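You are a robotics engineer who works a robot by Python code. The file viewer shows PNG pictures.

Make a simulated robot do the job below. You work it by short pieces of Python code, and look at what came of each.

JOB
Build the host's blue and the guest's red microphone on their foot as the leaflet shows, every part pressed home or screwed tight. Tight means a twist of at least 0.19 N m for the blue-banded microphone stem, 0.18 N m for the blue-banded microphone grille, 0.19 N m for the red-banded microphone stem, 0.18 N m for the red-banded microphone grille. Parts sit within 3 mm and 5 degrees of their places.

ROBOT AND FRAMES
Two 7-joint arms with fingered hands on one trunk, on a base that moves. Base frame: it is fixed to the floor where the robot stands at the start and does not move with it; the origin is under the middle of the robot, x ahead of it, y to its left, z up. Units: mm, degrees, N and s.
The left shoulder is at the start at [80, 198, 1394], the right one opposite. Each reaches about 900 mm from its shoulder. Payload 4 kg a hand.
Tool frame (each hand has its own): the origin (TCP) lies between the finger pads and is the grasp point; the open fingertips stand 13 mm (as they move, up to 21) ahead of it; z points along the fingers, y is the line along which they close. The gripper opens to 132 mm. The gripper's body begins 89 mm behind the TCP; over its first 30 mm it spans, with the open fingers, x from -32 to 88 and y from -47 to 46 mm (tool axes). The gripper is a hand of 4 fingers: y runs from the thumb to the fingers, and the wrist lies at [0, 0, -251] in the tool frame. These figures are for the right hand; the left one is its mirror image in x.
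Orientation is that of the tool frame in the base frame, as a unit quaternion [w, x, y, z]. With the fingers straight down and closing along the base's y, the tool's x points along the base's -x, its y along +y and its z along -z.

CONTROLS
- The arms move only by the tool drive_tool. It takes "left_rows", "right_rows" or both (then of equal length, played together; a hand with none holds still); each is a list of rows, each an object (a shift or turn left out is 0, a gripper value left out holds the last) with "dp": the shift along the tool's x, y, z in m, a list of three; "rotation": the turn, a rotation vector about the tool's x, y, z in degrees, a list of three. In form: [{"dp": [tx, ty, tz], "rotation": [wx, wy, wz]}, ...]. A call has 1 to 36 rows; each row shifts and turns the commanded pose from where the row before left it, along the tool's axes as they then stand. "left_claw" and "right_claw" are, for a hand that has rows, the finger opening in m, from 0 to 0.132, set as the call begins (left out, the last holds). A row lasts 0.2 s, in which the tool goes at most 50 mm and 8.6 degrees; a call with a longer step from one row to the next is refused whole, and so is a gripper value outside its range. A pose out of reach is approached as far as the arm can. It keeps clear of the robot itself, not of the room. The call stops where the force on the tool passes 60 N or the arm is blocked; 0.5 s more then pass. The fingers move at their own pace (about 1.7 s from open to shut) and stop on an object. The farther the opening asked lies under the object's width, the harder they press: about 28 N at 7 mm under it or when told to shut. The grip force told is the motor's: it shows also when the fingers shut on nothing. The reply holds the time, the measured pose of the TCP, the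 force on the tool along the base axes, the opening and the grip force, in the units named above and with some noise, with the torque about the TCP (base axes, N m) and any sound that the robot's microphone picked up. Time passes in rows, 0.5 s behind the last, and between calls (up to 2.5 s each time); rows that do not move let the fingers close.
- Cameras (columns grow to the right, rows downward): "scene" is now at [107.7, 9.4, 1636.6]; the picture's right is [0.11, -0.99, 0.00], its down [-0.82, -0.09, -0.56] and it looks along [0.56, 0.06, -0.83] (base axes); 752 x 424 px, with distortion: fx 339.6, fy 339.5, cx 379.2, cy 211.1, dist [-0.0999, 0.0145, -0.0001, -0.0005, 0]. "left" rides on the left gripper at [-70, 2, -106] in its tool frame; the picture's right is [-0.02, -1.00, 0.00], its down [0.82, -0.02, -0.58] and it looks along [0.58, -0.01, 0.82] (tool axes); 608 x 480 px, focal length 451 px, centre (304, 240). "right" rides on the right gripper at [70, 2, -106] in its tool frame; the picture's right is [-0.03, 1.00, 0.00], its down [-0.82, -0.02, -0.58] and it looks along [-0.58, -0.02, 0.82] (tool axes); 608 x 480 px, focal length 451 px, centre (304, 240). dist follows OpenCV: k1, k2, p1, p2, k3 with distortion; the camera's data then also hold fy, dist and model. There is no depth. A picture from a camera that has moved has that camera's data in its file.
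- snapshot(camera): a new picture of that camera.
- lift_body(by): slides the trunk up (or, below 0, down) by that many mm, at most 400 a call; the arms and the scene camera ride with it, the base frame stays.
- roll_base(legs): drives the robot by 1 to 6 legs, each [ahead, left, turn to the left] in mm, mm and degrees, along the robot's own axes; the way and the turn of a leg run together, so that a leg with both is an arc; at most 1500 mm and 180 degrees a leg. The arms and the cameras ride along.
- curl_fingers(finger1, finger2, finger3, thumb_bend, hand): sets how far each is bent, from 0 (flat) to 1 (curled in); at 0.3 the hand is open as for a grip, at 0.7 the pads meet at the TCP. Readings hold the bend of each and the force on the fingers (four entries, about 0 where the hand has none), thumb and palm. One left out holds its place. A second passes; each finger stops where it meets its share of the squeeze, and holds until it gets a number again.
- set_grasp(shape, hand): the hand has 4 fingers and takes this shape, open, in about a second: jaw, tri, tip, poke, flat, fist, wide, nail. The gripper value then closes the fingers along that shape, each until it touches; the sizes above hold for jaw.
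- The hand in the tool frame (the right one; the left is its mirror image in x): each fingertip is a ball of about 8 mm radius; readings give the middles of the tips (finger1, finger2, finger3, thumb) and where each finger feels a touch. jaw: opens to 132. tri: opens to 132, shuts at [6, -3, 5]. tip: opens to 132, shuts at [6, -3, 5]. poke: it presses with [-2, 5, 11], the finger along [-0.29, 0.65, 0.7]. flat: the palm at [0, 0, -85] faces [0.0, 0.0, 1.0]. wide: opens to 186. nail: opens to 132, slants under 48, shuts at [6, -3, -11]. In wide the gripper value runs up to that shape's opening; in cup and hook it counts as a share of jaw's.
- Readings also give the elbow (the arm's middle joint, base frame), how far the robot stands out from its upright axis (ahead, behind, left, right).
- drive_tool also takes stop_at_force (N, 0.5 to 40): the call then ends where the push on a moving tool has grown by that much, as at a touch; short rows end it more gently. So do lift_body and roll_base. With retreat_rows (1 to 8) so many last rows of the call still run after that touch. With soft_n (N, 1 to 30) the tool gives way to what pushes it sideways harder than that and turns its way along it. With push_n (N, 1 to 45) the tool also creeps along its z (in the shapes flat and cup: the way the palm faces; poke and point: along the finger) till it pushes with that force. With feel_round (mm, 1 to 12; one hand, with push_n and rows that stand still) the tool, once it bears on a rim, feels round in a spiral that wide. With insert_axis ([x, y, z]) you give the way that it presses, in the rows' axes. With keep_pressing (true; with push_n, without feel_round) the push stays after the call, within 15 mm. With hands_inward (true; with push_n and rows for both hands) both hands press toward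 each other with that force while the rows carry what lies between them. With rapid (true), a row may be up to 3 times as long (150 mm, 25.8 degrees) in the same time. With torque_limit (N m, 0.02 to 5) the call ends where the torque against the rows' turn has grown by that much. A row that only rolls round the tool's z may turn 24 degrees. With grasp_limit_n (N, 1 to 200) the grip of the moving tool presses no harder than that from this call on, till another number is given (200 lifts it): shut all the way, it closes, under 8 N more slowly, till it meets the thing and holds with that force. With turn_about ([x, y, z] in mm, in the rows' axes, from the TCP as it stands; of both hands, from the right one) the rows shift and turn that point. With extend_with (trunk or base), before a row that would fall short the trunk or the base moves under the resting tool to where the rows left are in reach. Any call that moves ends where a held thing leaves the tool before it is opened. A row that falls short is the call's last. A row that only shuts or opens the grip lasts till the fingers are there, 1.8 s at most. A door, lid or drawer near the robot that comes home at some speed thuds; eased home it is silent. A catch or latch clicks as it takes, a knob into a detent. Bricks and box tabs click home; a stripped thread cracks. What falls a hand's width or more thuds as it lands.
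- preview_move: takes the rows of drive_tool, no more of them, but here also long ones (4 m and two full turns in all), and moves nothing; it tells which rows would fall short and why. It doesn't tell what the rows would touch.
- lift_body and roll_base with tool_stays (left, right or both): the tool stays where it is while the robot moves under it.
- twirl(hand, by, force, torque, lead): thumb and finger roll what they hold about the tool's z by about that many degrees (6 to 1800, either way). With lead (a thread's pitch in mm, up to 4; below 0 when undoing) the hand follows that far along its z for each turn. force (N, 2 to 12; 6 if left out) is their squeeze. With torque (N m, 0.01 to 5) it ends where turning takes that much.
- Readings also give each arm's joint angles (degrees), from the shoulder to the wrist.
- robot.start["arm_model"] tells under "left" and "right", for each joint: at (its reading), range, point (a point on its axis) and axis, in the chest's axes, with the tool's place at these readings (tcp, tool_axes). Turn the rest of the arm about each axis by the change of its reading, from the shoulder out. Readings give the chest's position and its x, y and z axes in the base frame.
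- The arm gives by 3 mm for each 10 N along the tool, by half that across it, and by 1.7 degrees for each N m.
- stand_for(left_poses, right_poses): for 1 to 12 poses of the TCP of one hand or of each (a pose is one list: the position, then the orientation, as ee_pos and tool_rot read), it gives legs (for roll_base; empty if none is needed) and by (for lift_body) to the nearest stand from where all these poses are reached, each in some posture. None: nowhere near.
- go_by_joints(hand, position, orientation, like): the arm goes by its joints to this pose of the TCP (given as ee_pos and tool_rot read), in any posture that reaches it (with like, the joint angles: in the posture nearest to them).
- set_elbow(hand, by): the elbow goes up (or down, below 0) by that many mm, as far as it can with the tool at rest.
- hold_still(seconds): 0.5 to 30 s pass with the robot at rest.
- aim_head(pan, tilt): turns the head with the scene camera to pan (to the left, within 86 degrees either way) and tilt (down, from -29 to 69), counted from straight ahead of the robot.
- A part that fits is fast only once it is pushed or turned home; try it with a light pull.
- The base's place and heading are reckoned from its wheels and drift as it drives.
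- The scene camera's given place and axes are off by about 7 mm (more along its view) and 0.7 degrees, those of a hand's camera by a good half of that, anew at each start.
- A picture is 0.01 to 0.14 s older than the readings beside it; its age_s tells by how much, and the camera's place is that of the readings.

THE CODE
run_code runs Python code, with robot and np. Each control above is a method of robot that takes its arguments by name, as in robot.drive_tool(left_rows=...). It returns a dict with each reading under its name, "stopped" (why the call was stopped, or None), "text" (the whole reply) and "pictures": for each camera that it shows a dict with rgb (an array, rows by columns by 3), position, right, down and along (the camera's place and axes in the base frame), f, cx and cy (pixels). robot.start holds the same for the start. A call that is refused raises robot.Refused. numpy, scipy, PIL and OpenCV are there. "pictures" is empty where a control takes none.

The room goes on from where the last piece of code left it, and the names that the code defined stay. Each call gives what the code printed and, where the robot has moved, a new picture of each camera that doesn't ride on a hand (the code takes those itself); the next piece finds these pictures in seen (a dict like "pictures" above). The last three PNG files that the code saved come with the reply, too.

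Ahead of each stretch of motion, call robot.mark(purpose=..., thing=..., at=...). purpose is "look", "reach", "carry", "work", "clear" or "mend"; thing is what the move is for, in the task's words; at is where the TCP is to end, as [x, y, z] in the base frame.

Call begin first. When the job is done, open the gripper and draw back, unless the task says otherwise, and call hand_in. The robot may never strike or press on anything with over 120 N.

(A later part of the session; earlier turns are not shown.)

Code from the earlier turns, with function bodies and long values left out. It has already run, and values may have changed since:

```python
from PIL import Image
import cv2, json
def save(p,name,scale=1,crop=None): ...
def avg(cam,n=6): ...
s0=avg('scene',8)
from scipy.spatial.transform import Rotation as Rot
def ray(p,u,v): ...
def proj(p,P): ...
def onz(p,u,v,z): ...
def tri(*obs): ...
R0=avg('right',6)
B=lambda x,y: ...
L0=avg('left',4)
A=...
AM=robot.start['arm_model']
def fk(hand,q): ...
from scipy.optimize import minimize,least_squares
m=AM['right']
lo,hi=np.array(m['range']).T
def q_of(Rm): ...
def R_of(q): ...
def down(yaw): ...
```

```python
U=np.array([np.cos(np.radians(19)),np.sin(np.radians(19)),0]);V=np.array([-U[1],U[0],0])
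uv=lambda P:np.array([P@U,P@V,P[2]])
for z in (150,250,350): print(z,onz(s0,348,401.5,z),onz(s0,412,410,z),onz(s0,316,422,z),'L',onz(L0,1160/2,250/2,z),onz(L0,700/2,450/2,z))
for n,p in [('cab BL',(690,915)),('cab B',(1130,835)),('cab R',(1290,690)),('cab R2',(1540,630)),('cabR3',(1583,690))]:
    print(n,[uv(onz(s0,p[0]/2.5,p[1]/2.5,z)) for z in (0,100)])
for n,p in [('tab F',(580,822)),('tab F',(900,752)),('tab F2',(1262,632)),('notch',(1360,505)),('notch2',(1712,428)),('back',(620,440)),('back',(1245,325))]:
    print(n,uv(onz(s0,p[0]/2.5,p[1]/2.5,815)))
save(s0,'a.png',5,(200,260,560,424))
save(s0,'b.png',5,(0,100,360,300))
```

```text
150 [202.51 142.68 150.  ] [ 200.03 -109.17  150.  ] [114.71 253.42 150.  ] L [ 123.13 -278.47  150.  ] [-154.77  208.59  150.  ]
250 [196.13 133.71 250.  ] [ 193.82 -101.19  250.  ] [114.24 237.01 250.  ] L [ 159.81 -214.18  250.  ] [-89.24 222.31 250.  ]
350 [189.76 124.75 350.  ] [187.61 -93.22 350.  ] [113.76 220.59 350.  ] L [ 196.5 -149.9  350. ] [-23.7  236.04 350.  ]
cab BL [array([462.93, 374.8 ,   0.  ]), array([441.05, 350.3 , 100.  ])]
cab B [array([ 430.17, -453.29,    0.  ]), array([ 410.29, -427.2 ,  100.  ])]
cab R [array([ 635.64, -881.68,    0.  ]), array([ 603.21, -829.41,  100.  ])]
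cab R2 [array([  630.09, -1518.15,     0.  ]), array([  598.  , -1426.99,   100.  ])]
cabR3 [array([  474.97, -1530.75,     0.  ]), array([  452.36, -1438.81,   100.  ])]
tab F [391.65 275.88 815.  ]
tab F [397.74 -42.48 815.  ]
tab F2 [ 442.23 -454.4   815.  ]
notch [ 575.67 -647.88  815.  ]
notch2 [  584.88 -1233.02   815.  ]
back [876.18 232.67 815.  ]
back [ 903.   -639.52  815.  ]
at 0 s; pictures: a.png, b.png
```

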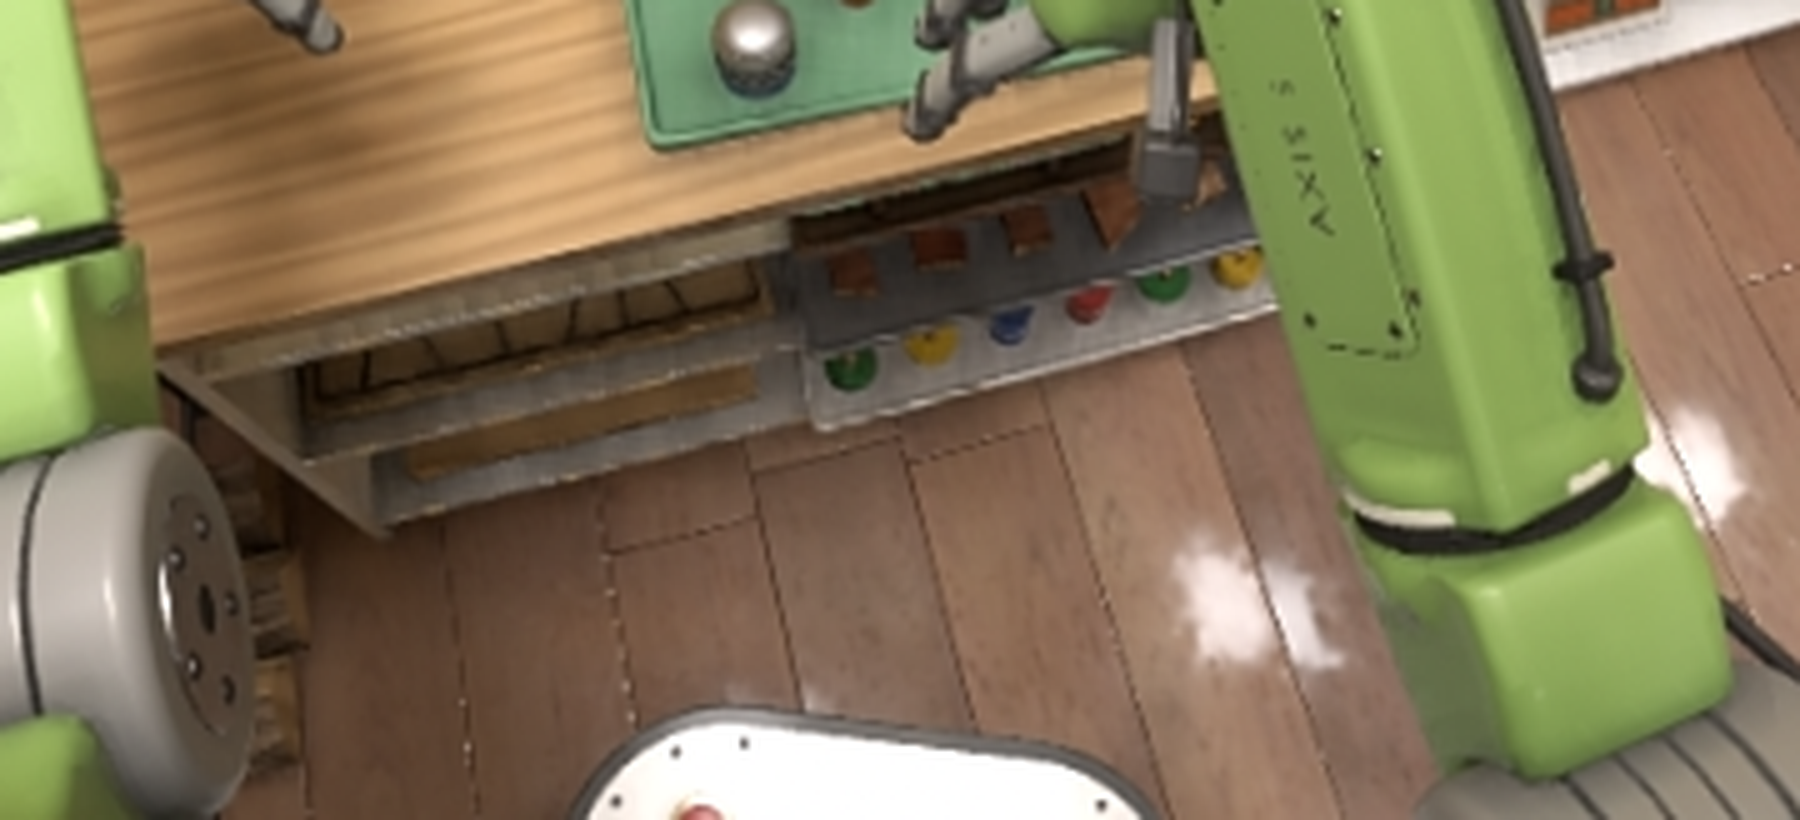

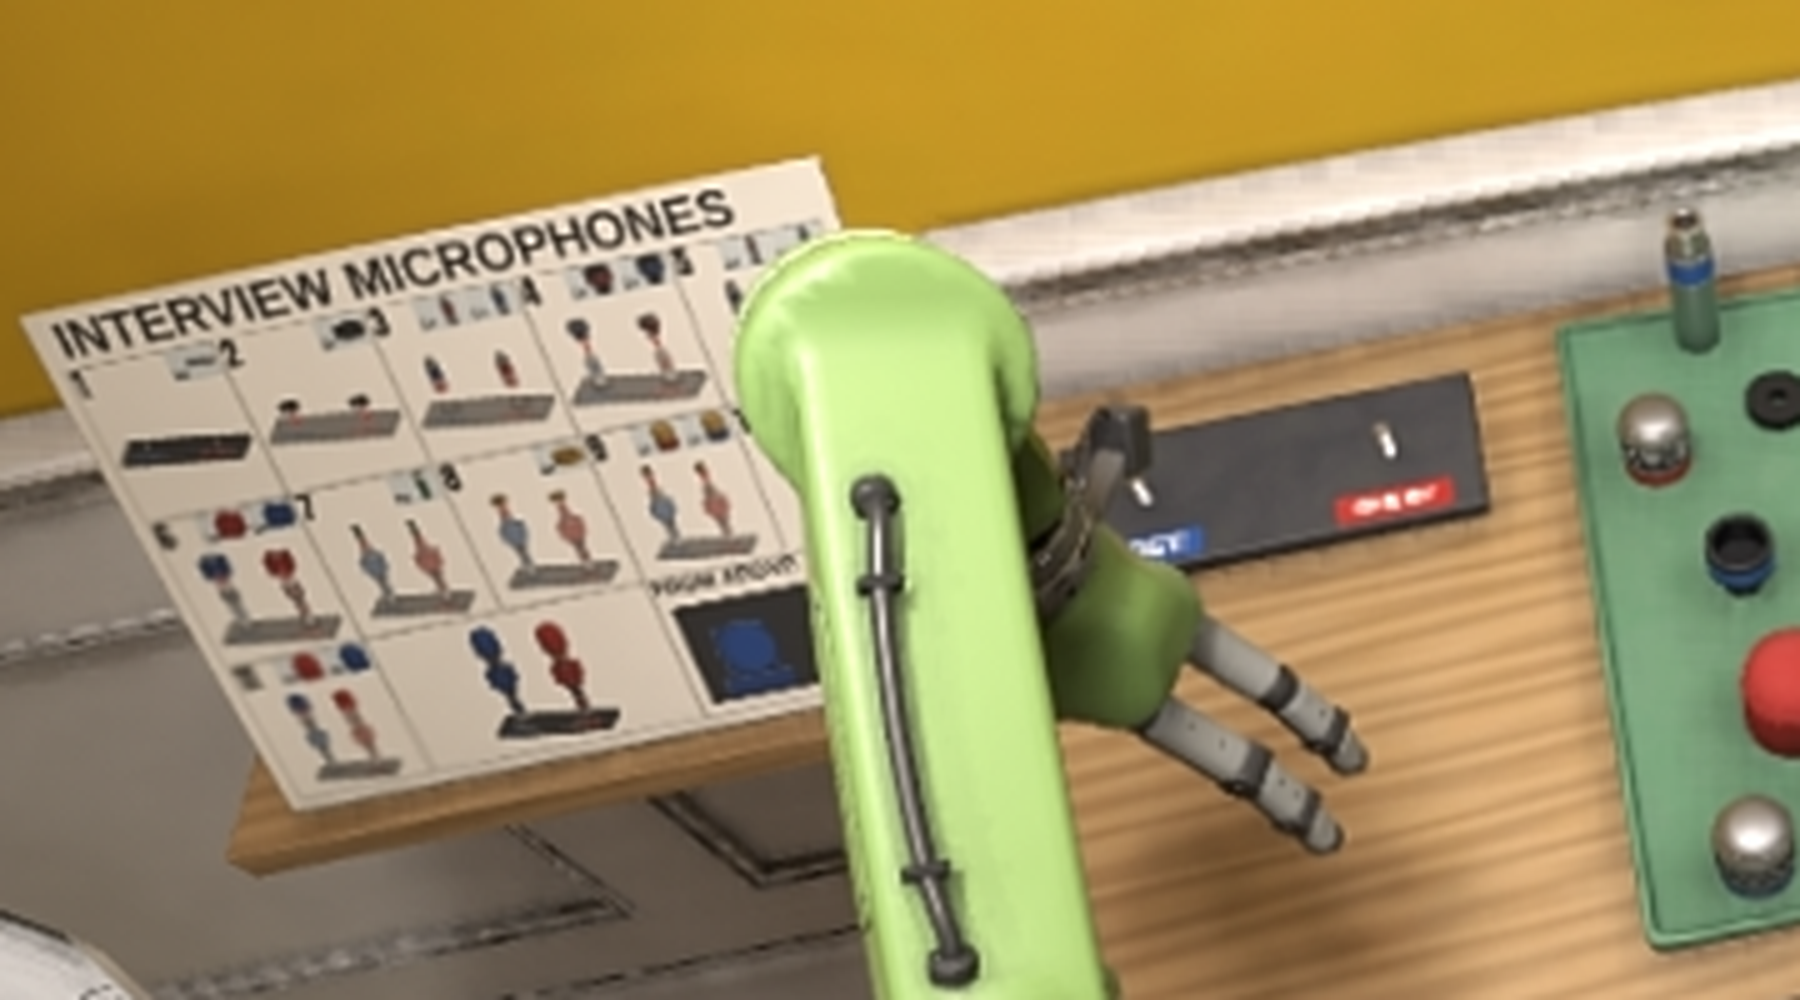

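```python
from scipy.spatial.transform import Slerp
from scipy.interpolate import PchipInterpolator
Z=np.array([0,0,1.])
st=dict(robot.start)
LOG=[]
def upd(r):
    global st
    for k,v in r.items():
        if k not in('pictures',): st[k]=v
    LOG.append({k:v for k,v in r.items() if k!='pictures'})
    return r
def pose(h): return np.array(st[h+'_ee_pos'],float),R_of(st[h+'_tool_rot'])
def brief(r,hands=('right',)):
    s='t=%.1f stop=%s'%(r.get('t',-1),r.get('stopped'))
    for h in hands:
        Rm=R_of(r[h+'_tool_rot'])
        s+='\n %s p=%s z=%s yaw=%.1f F=%s T=%s w=%.1f g=%.1f q=%s'%(h,np.array(r[h+'_ee_pos']),np.round(Rm[:,2]*100,1),np.degrees(np.arctan2(-Rm[1,0],-Rm[0,0])),r[h+'_ft_force'],r[h+'_wrist_torque'],r[h+'_width'],r[h+'_grasp_force'],np.round(r[h+'_joint angles']).astype(int).tolist())
    known=('t:','left_','right_','trunk travel','robot x','stands out','chest ','head pan')
    ex=[l for l in r['text'].split('\n') if l.strip() and not l.startswith(known)]
    print(s+('\n  '+' | '.join(ex) if ex else ''))
def path(p0,R0,wps,n=None,vmax=42.,wmax=7.5):
    """smooth path through waypoints [(p,R)...]; returns list of poses"""
    P=[np.array(p0,float)]+[np.array(w[0],float) for w in wps];Rs=[R0]+[w[1] for w in wps]
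    d=[max(np.linalg.norm(P[i+1]-P[i])/vmax,np.degrees(Rot.from_matrix(Rs[i].T@Rs[i+1]).magnitude())/wmax,1e-3) for i in range(len(wps))]
    s=np.r_[0,np.cumsum(d)]
    fP=PchipInterpolator(s,np.array(P)) if len(wps)>1 else (lambda t:P[0]+np.outer(np.array(t)/s[-1],P[1]-P[0]))
    fR=Slerp(s,Rot.from_matrix(np.array(Rs)))
    n0=n or int(np.ceil(s[-1]))+1
    while True:
        w=np.ones(n0)
        if n0>=4: w[0]=w[-1]=.45
        if n0>=7: w[1]=w[-2]=.85
        t=np.clip(np.cumsum(w)/w.sum()*s[-1],0,s[-1])
        ps=np.array(fP(t));rs=fR(t).as_matrix()
        pp=np.vstack([P[0],ps]);rr=np.concatenate([[R0],rs])
        ok=np.linalg.norm(np.diff(pp,axis=0),axis=1).max()<49.5 and max(np.degrees(Rot.from_matrix(rr[i].T@rr[i+1]).magnitude()) for i in range(n0))<8.5
        if ok: return list(zip(ps,rs))
        n0+=1
def rows_of(p0,R0,poses):
    rows=[];p,Rm=np.array(p0,float),R0
    for p1,R1 in poses:
        rows.append({'dp':(Rm.T@(p1-p)/1000).tolist(),'rotation':np.degrees(Rot.from_matrix(Rm.T@R1).as_rotvec()).tolist()})
        p,Rm=p1,R1
    return rows
CAM={'left':(np.array([-70,2,-106.]),np.array([[-0.02,-1,0],[0.82,-0.02,-0.58],[0.58,-0.01,0.82]]).T),
     'right':(np.array([70,2,-106.]),np.array([[-0.03,1,0],[-0.82,-0.02,-0.58],[-0.58,-0.02,0.82]]).T)}
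for h,p in (('left',L0),('right',R0)):
    t,Rm=pose(h);Rc=np.array([p['right'],p['down'],p['along']]).T
    CAM[h]=(Rm.T@(p['position']-t),Rot.from_matrix(Rm.T@Rc).as_matrix());print(h,CAM[h][0],np.round(CAM[h][1]*100,2))
def look_pose(h,c,target,downhint):
    a=np.array(target,float)-c;a/=np.linalg.norm(a);d=np.array(downhint,float);d-=a*(d@a);d/=np.linalg.norm(d)
    Rc=np.array([np.cross(d,a),d,a]).T;Rm=Rc@CAM[h][1].T
    return c-Rm@CAM[h][0],Rm
W=lambda u,v,z:u*U+v*V+z*Z
pl,Rl=look_pose('left',W(370,510,1110),W(740,560,950),Z)
print(pl,Rl)
p0,Rr0=pose('left')
mid=(W(480,330,1060),down(-85))
ps=path(p0,Rr0,[mid,(pl,Rl)]);print(len(ps))
print(robot.preview_move(left_rows=rows_of(p0,Rr0,ps))['text'])
for z in (0,100): print([uv(onz(s0,x/5+200,y/5+260,z)) for x,y in [(283,480),(305,590),(300,660),(298,755)]],[uv(onz(L0,x/2,y/2,z)) for x,y in [(42,120),(165,270),(205,285)]])
```

```text
left [ -69.1     2.41 -106.5 ] [[ -2.51  81.61  57.73]
 [-99.97  -2.01  -1.5 ]
 [ -0.07 -57.75  81.64]]
right [  68.11    1.6  -106.26] [[ -2.48 -81.51 -57.88]
 [ 99.97  -1.95  -1.54]
 [  0.13 -57.9   81.53]]
[ 285.93  654.71 1055.37] [[ 0.77  0.43  0.47]
 [ 0.36 -0.9   0.23]
 [ 0.52 -0.01 -0.85]]
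23
every row is in reach
left fingertips at the last pose, as now bent (base frame): [[305.0, 583.0, 1041.0], [333.0, 596.0, 1060.0], [269.0, 730.0, 1062.0], [241.0, 717.0, 1043.0]]
[array([524.8 , 461.15,   0.  ]), array([423.83, 445.86,   0.  ]), array([365.52, 453.61,   0.  ]), array([288.48, 459.87,   0.  ])] [array([508.31, 886.19,   0.  ]), array([302.94, 854.27,   0.  ]), array([269.15, 816.03,   0.  ])]
[array([499.14, 431.38, 100.  ]), array([404.34, 417.01, 100.  ]), array([349.59, 424.29, 100.  ]), array([277.26, 430.17, 100.  ])] [array([513.08, 821.6 , 100.  ]), array([326.17, 792.55, 100.  ]), array([295.41, 757.74, 100.  ])]
at 0 s; pictures: scene
```

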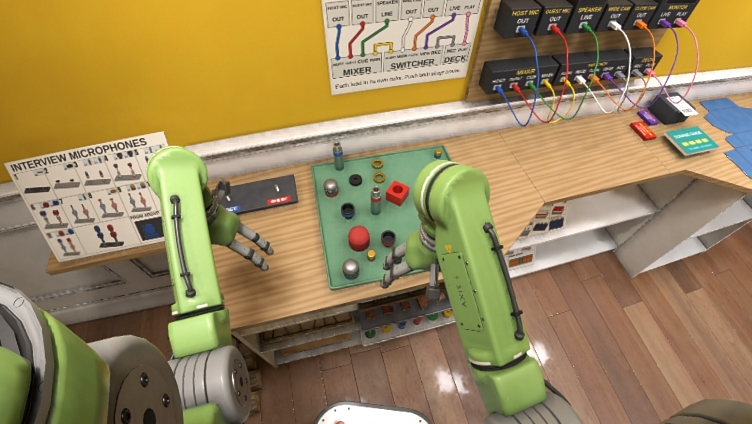

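```python
robot.mark(purpose='look',thing='leaflet',at=pl.tolist())
r=upd(robot.drive_tool(left_rows=rows_of(p0,Rr0,ps)));brief(r,('left','right'));print(r['pictures'].keys())
L1=avg('left',8);save(L1,'l.png',3)
s1=avg('scene',8);save(s1,'s.png',2.5)
for i in range(4):
    q=robot.snapshot(camera='left')['pictures']['left'];print(q['position'],q['along']*100)
```

```text
t=5.7 stop=None
 left p=[ 284.4  655.9 1055.5] z=[ 46.7  23.6 -85.2] yaw=-154.6 F=[1.1, 0.1, 0.3] T=[-0.03, -0.02, 0.01] w=131.9 g=0.1 q=[78, -3, 48, 80, 70, -127, -87]
 right p=[ 383.6  -58.  1046. ] z=[  -0.2   -0.2 -100. ] yaw=-0.0 F=[0.1, -0.2, -0.3] T=[0.02, -0.02, -0.02] w=132.0 g=0.1 q=[-24, -40, 92, 66, 106, 164, 40]
  left joints allow a turn about the tool's z of: [90.0, -280.0]
dict_keys([])
[ 182.2  603.5 1109.1] [ 81.92  41.7  -39.38]
[ 182.2  603.5 1109.1] [ 81.92  41.7  -39.38]
[ 182.2  603.5 1109.1] [ 81.92  41.7  -39.38]
[ 182.2  603.5 1109.1] [ 81.92  41.7  -39.38]
at 6 s; pictures: scene, l.png, s.png
```

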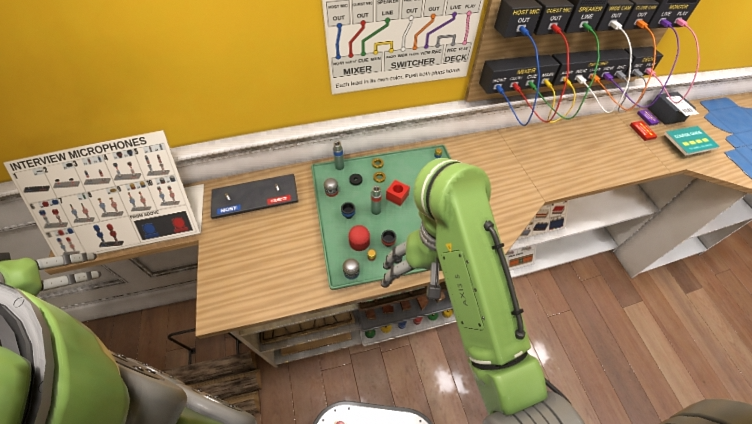

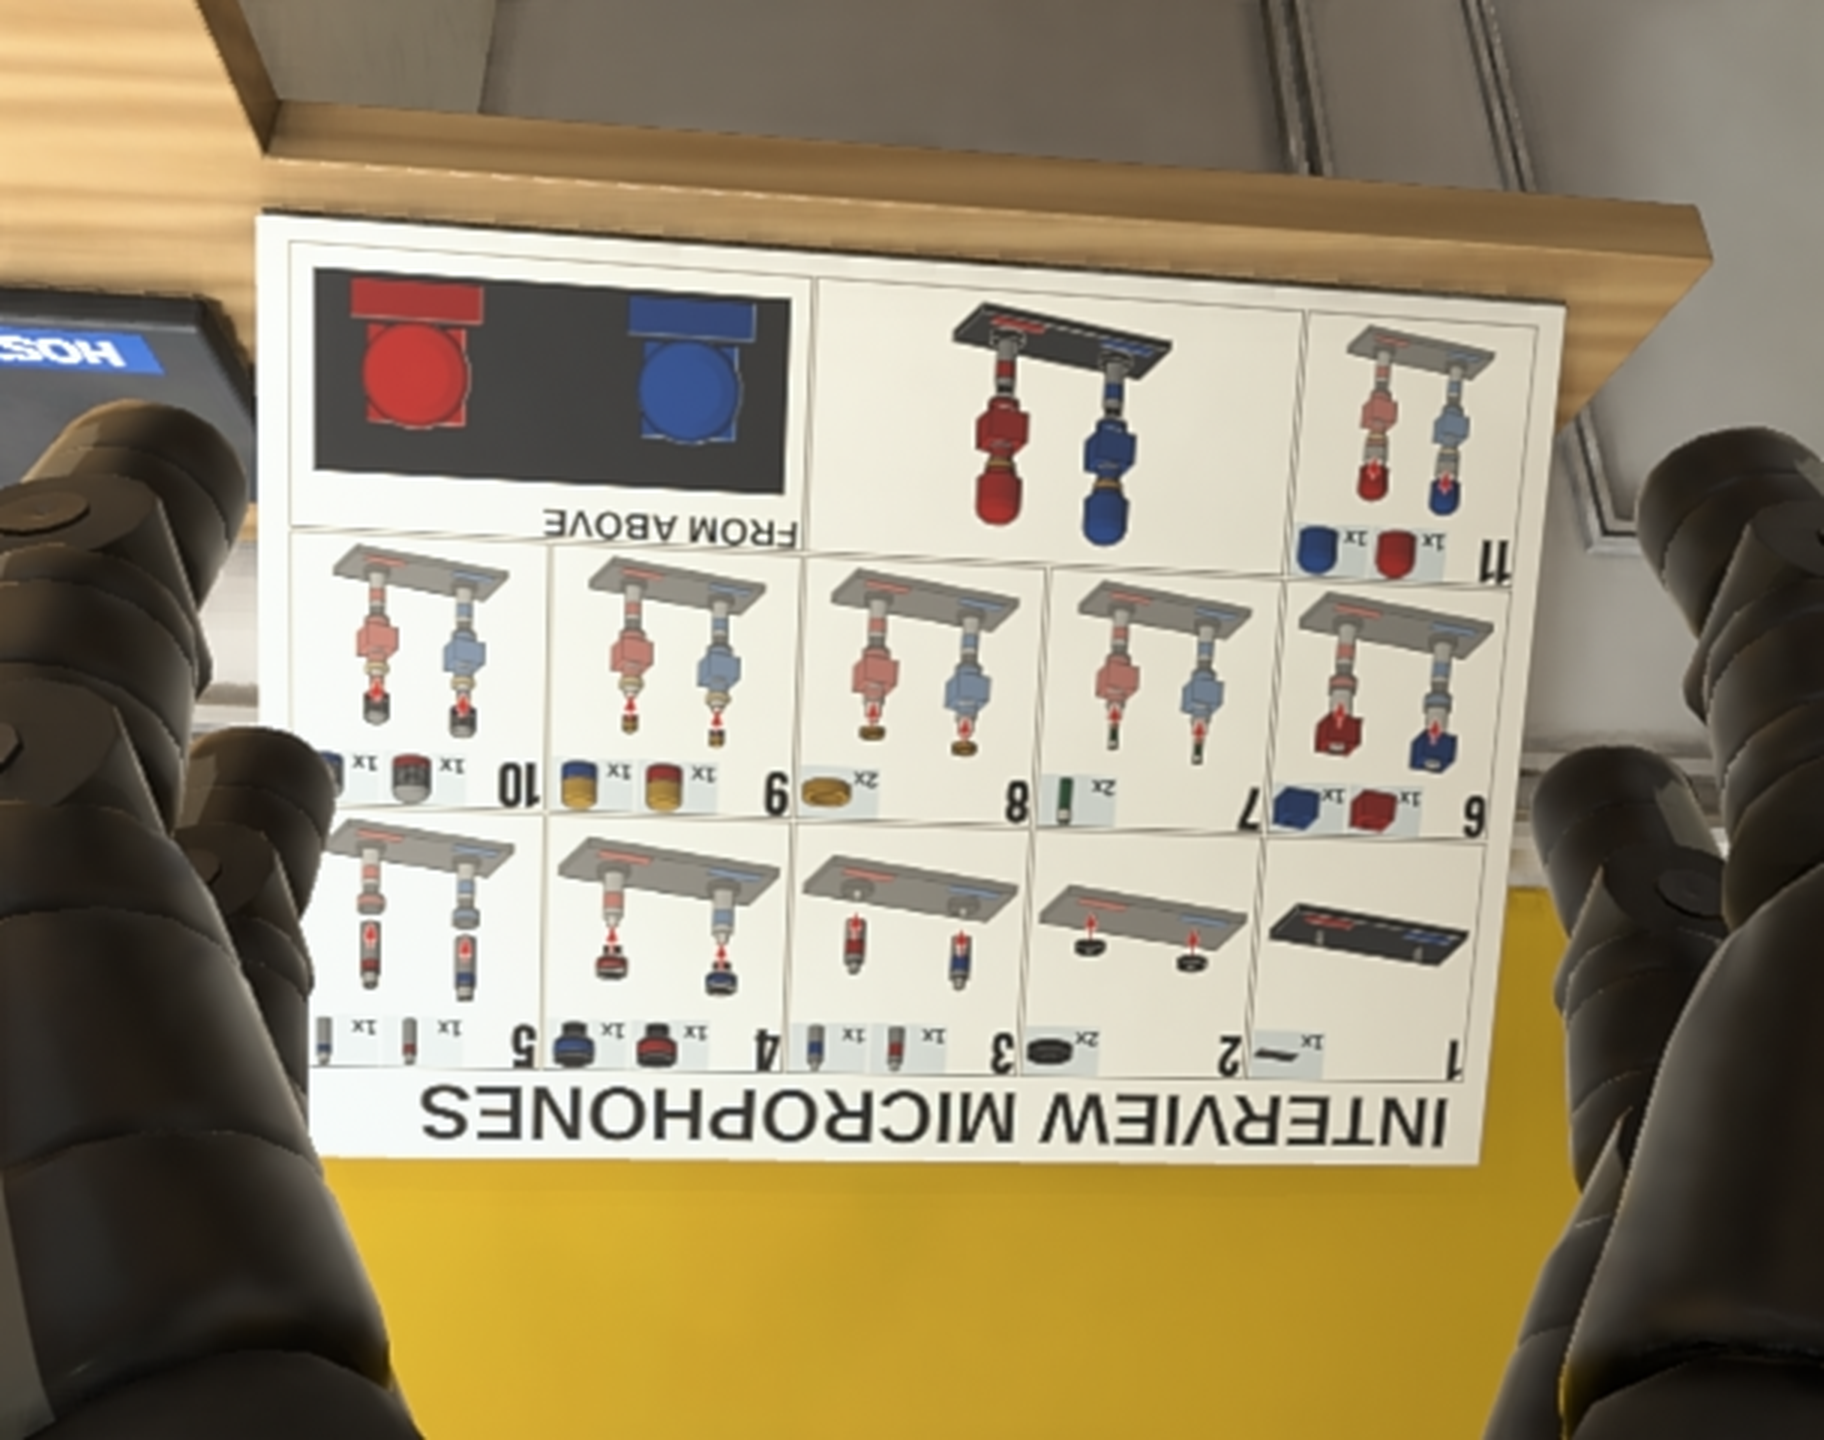

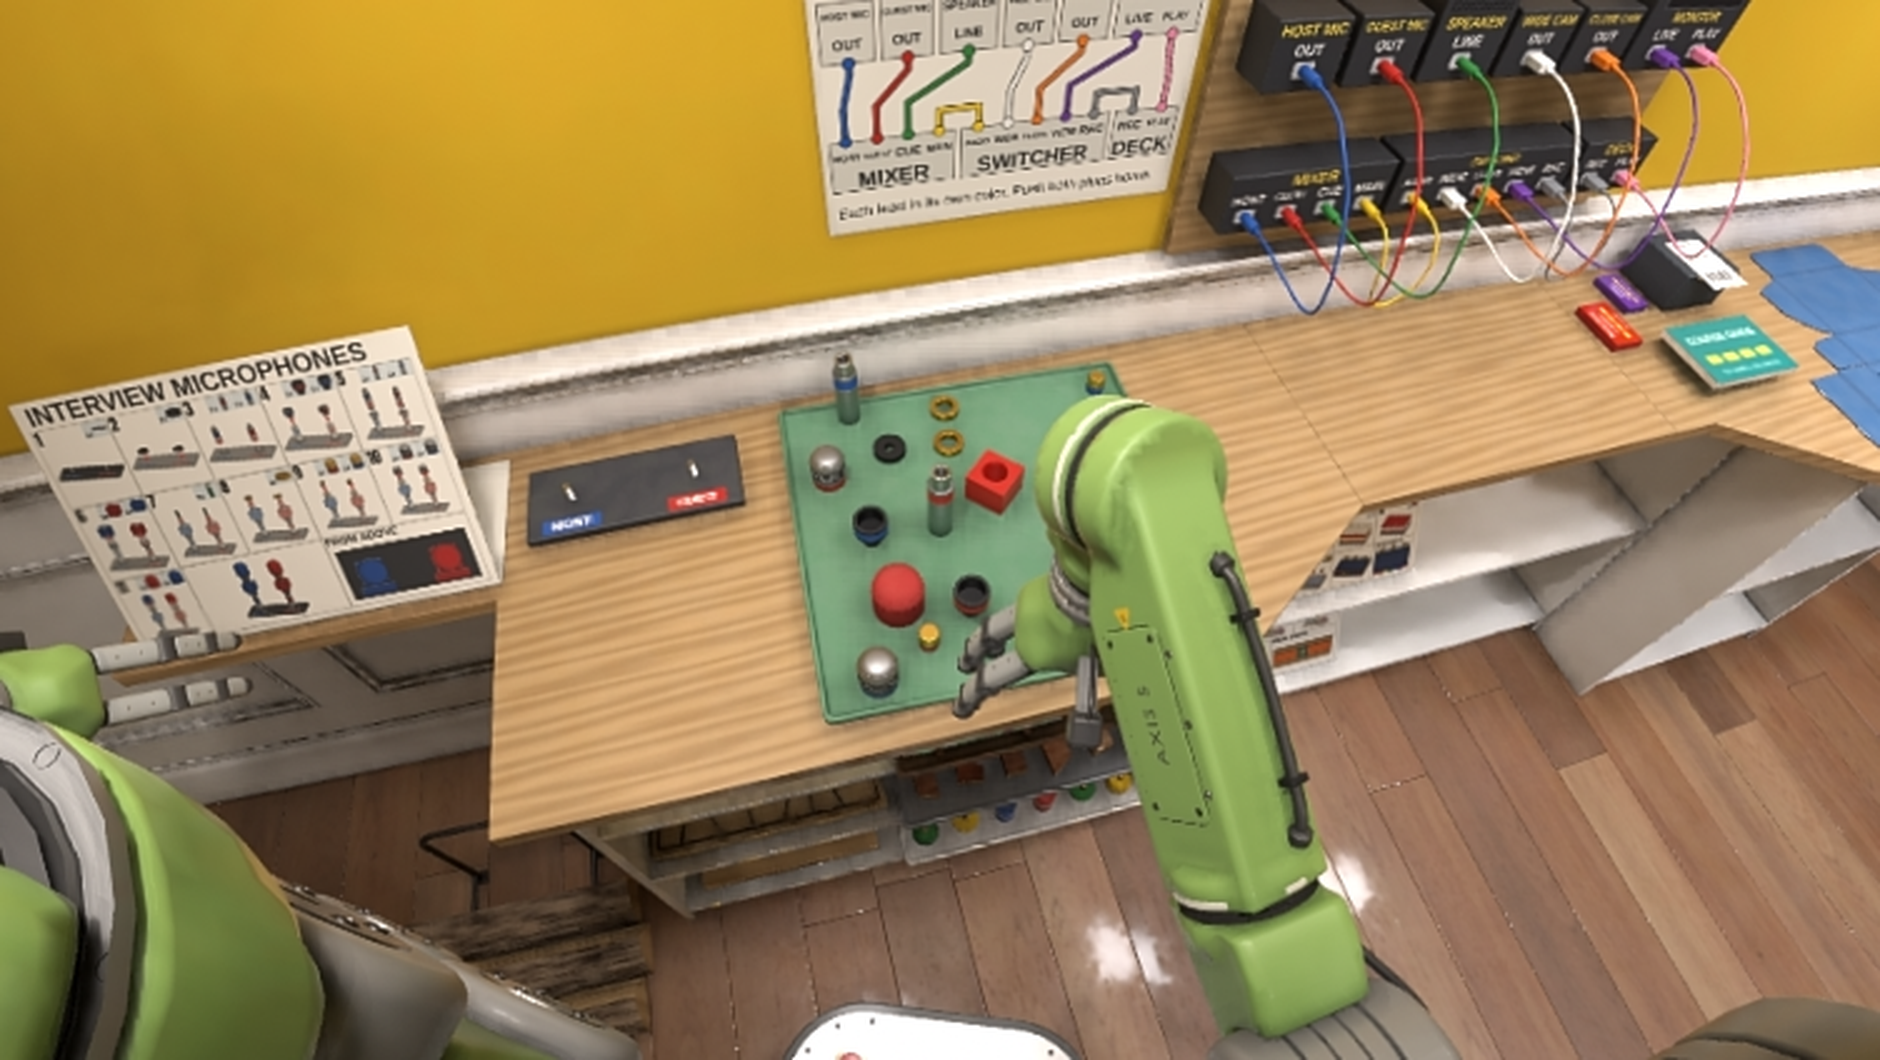

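```python
im=Image.fromarray(L1['rgb']).rotate(180)
im.crop((110,115,350,305)).resize((1920,1520),Image.BICUBIC).save('a.png')
im.crop((335,115,525,305)).resize((1520,1520),Image.BICUBIC).save('b.png')
im.crop((95,280,520,400)).resize((2125,600),Image.BICUBIC).save('c.png')
```

```text
at 6 s; pictures: a.png, b.png
```

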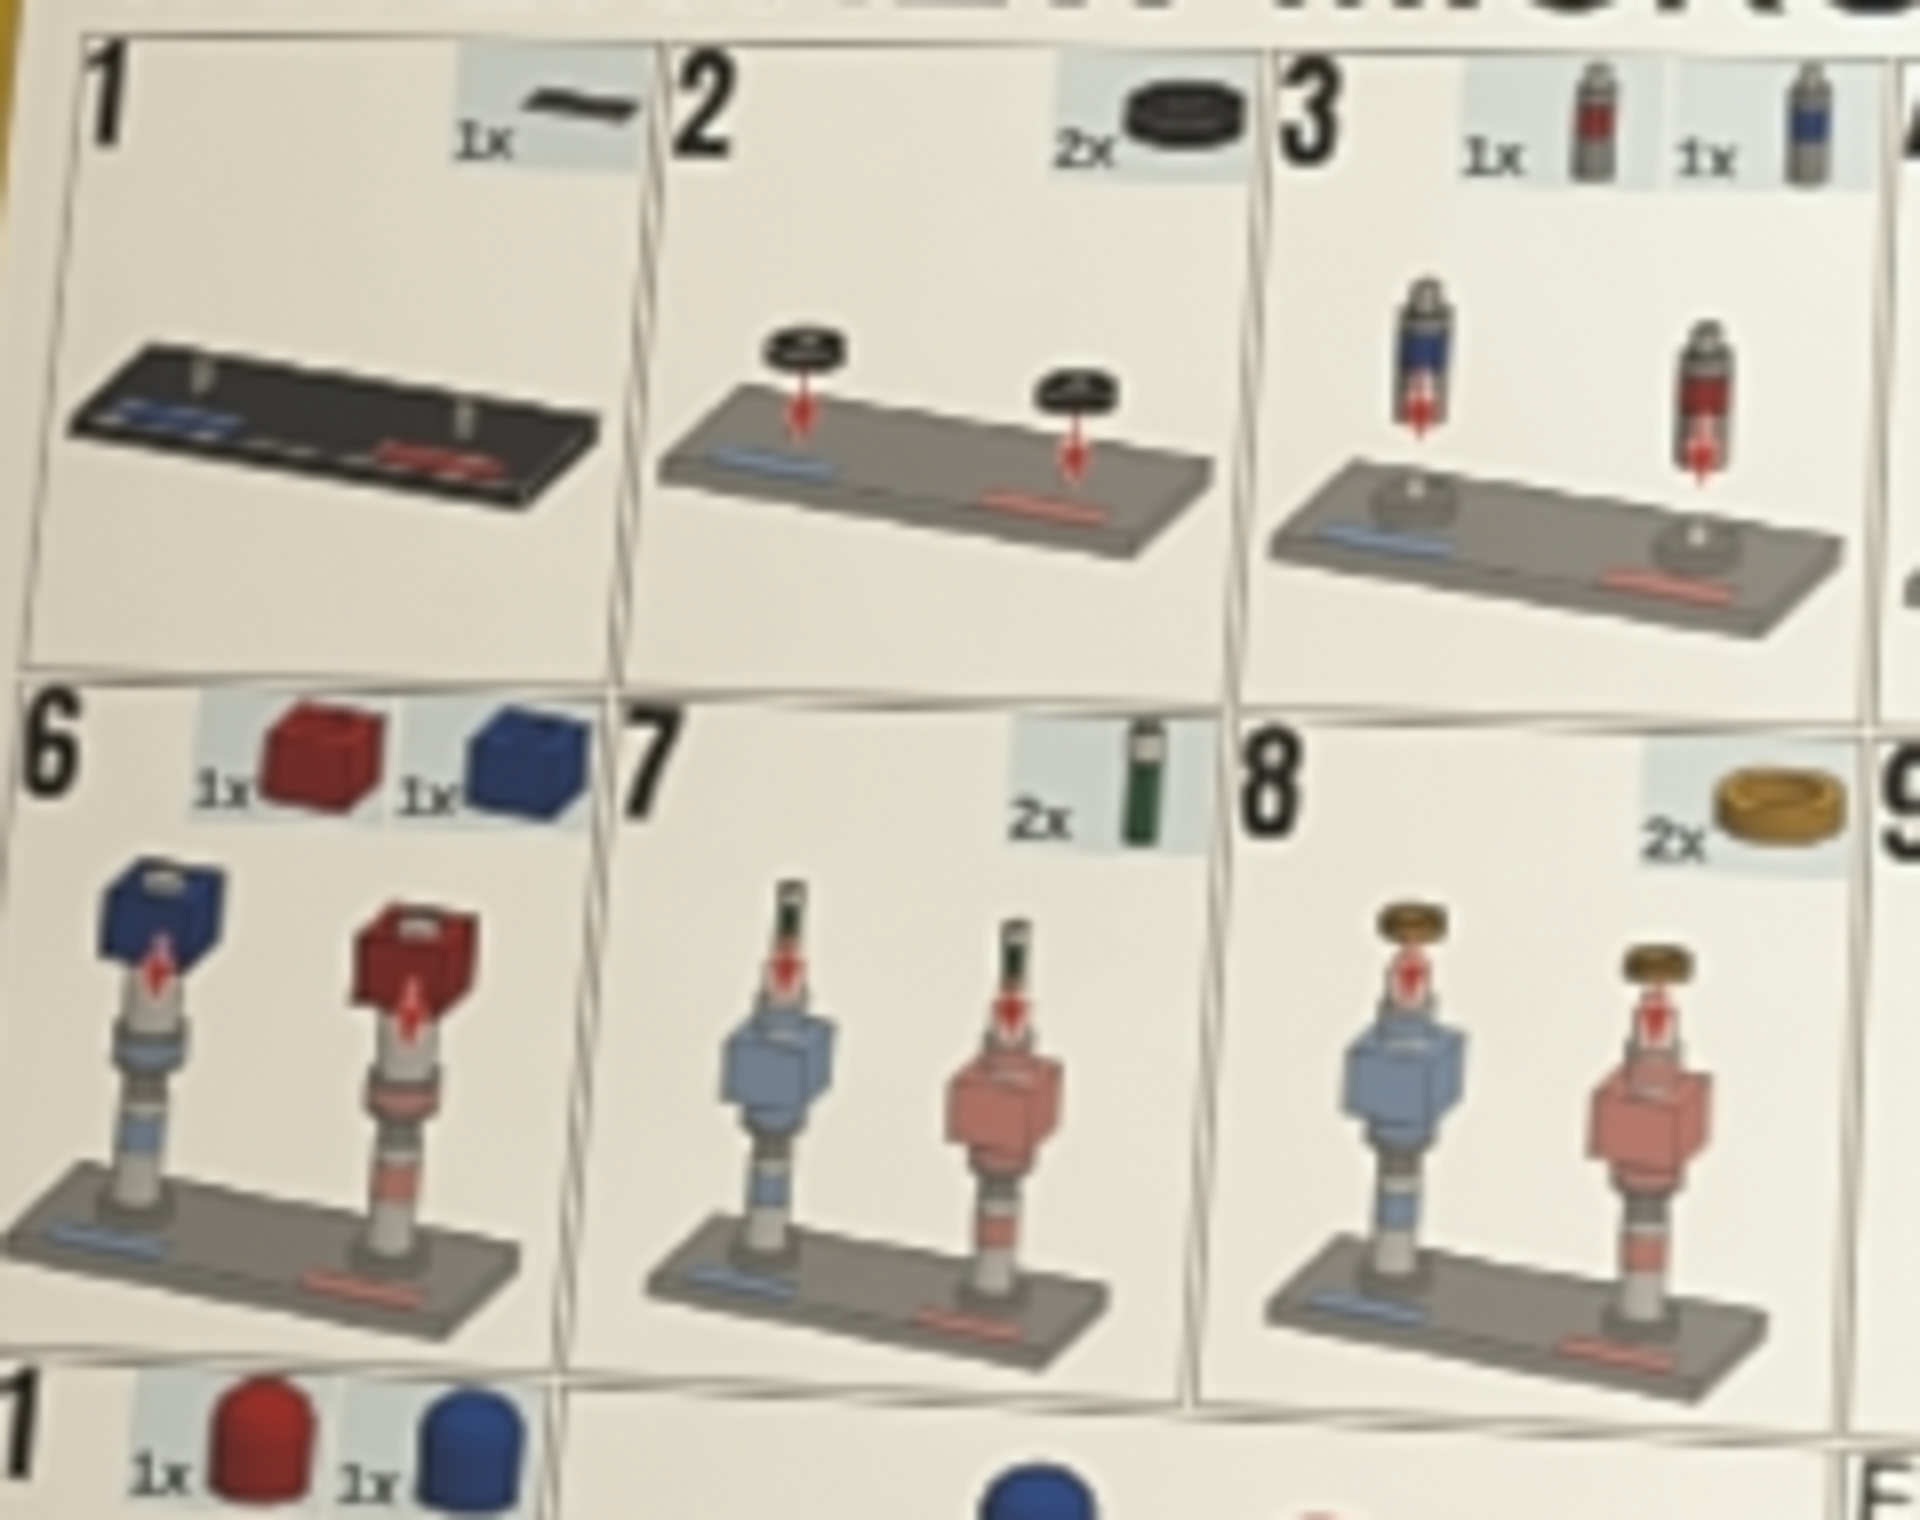

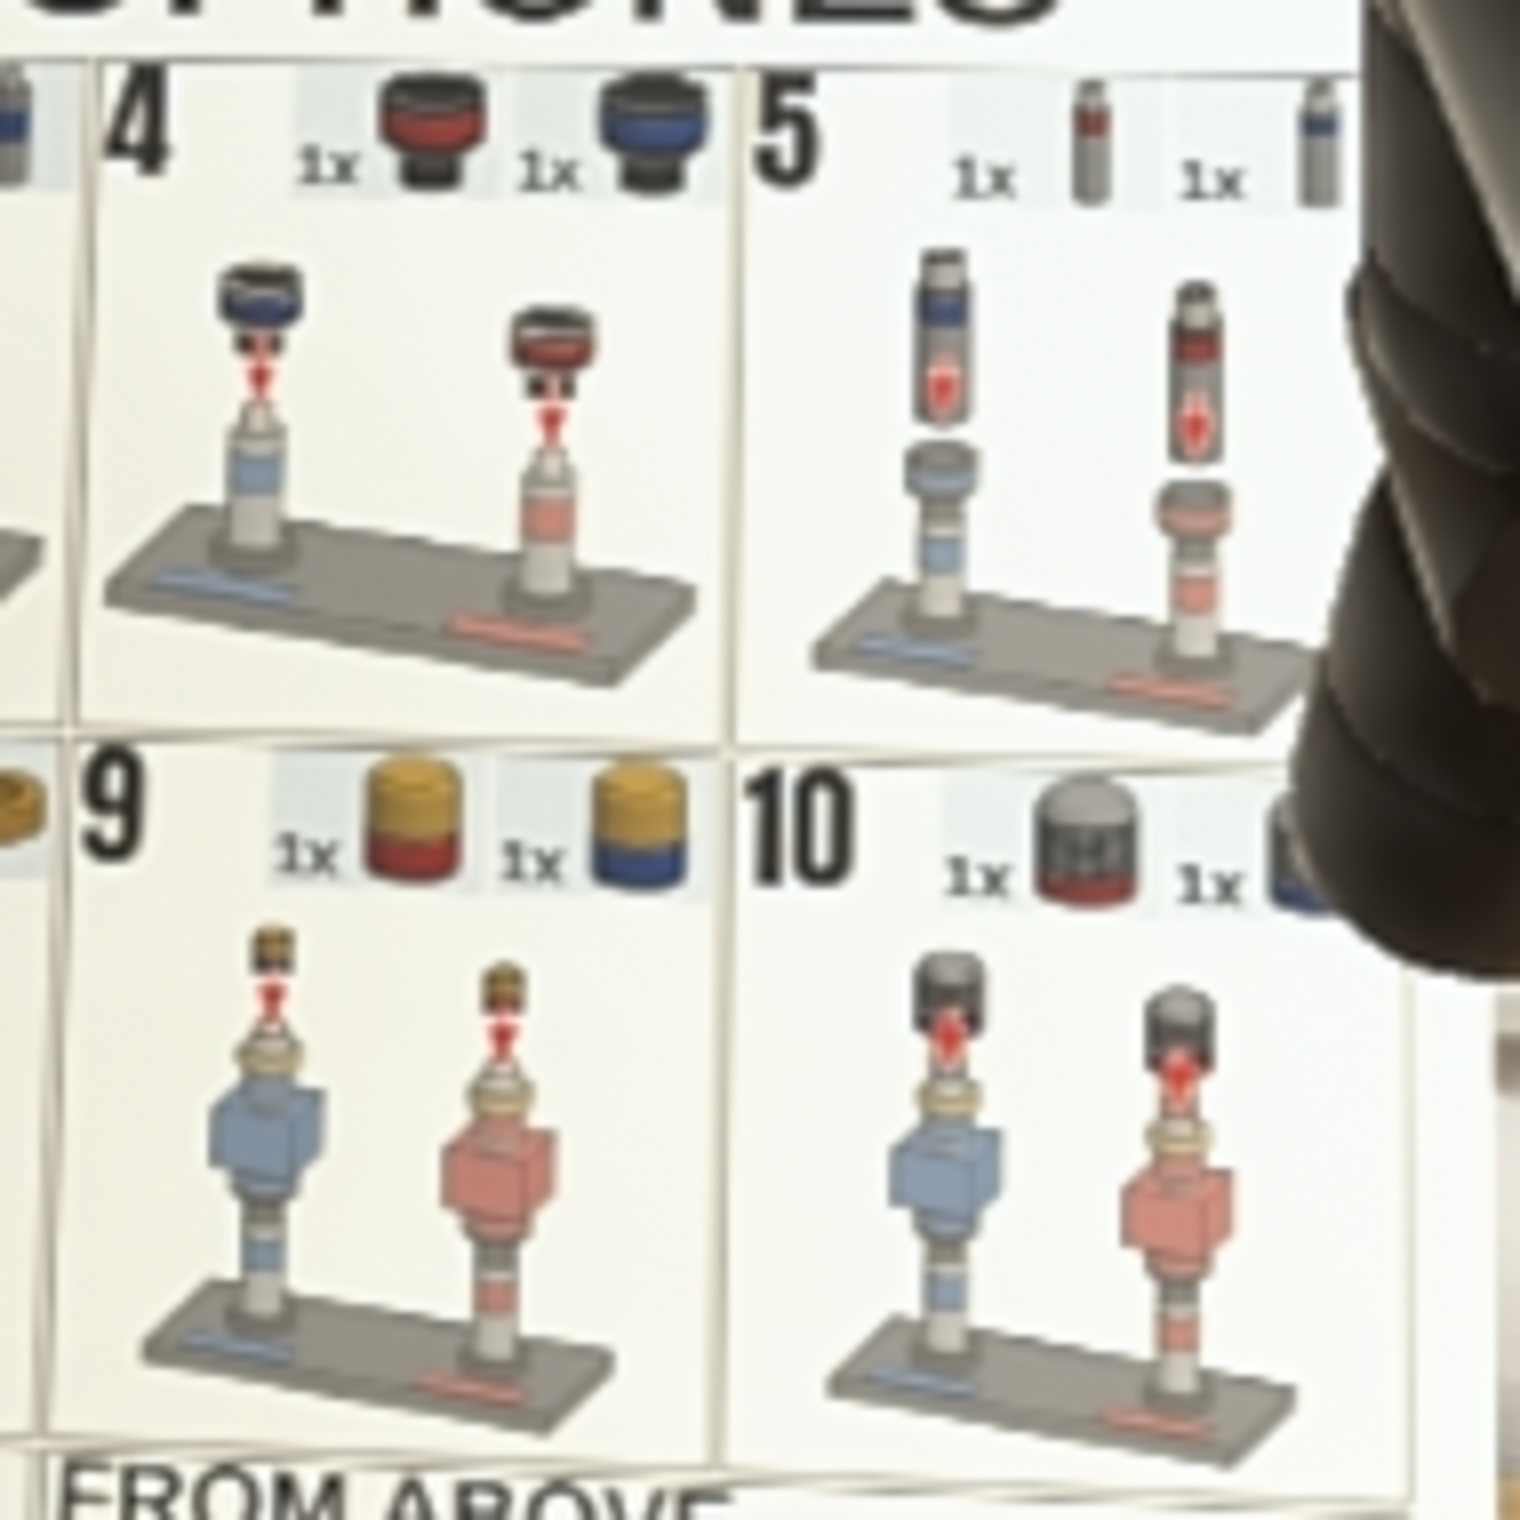

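```python
for n,a,b in [('leafBR',(257,214),(500,583)),('leafTL',(1478,1164),(10,406)),('inner',(262,152),(496,600)),('footFL',(197,299),(528,542)),('host',(163,372),(542,520))]:
    P,e=tri((L1,a[0]/3,a[1]/3),(s1,b[0]/2.5,b[1]/2.5));print(n,P,uv(P),e)
P,e=tri((L1,1565/3,305/3),(s0,*A(478,1095)));print('BL',P,uv(P),e)
P,e=tri((L1,1712/3,258/3),(s0,228/5,100+858/5));print('shelf',P,uv(P),e)
P,e=tri((L0,160,223.5),(s1,490/2.5,842/2.5));print('tabFL',P,uv(P),e)
for z in (1080,1100,1120): print(uv(onz(s1,408/2.5,325/2.5,z)))
save(s1,'a.png',10,(150,120,330,250))
```

```text
leafBR [525.4  570.52 826.44] [682.52 368.38 826.44] [3.6739484632923616, 3.673948463292374]
leafTL [ 531.72 1013.03 1070.25] [ 832.56  784.72 1070.25] [8.847250169170279, 8.847250169170401]
inner [506.41 569.84 821.01] [664.34 373.93 821.01] [3.7408206139124425, 3.7408206139123643]
footFL [580.73 557.34 824.17] [730.55 337.91 824.17] [0.031463498565618774, 0.03146349856568606]
host [609.41 548.78 832.69] [754.87 320.48 832.69] [2.09755732395132, 2.0975573239513685]
BL [365.37 902.99 863.12] [639.45 734.84 863.12] [7.470188269077265, 7.4701882690769805]
shelf [330.74 915.75 870.65] [610.86 758.18 870.65] [9.578034855954815, 9.578034855954634]
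tabFL [254.02 472.56 786.99] [394.03 364.12 786.99] [11.80256687588196, 11.802566875881912]
[ 829.21  365.24 1080.  ]
[ 803.05  351.16 1100.  ]
[ 776.89  337.09 1120.  ]
at 6 s; pictures: a.png
```

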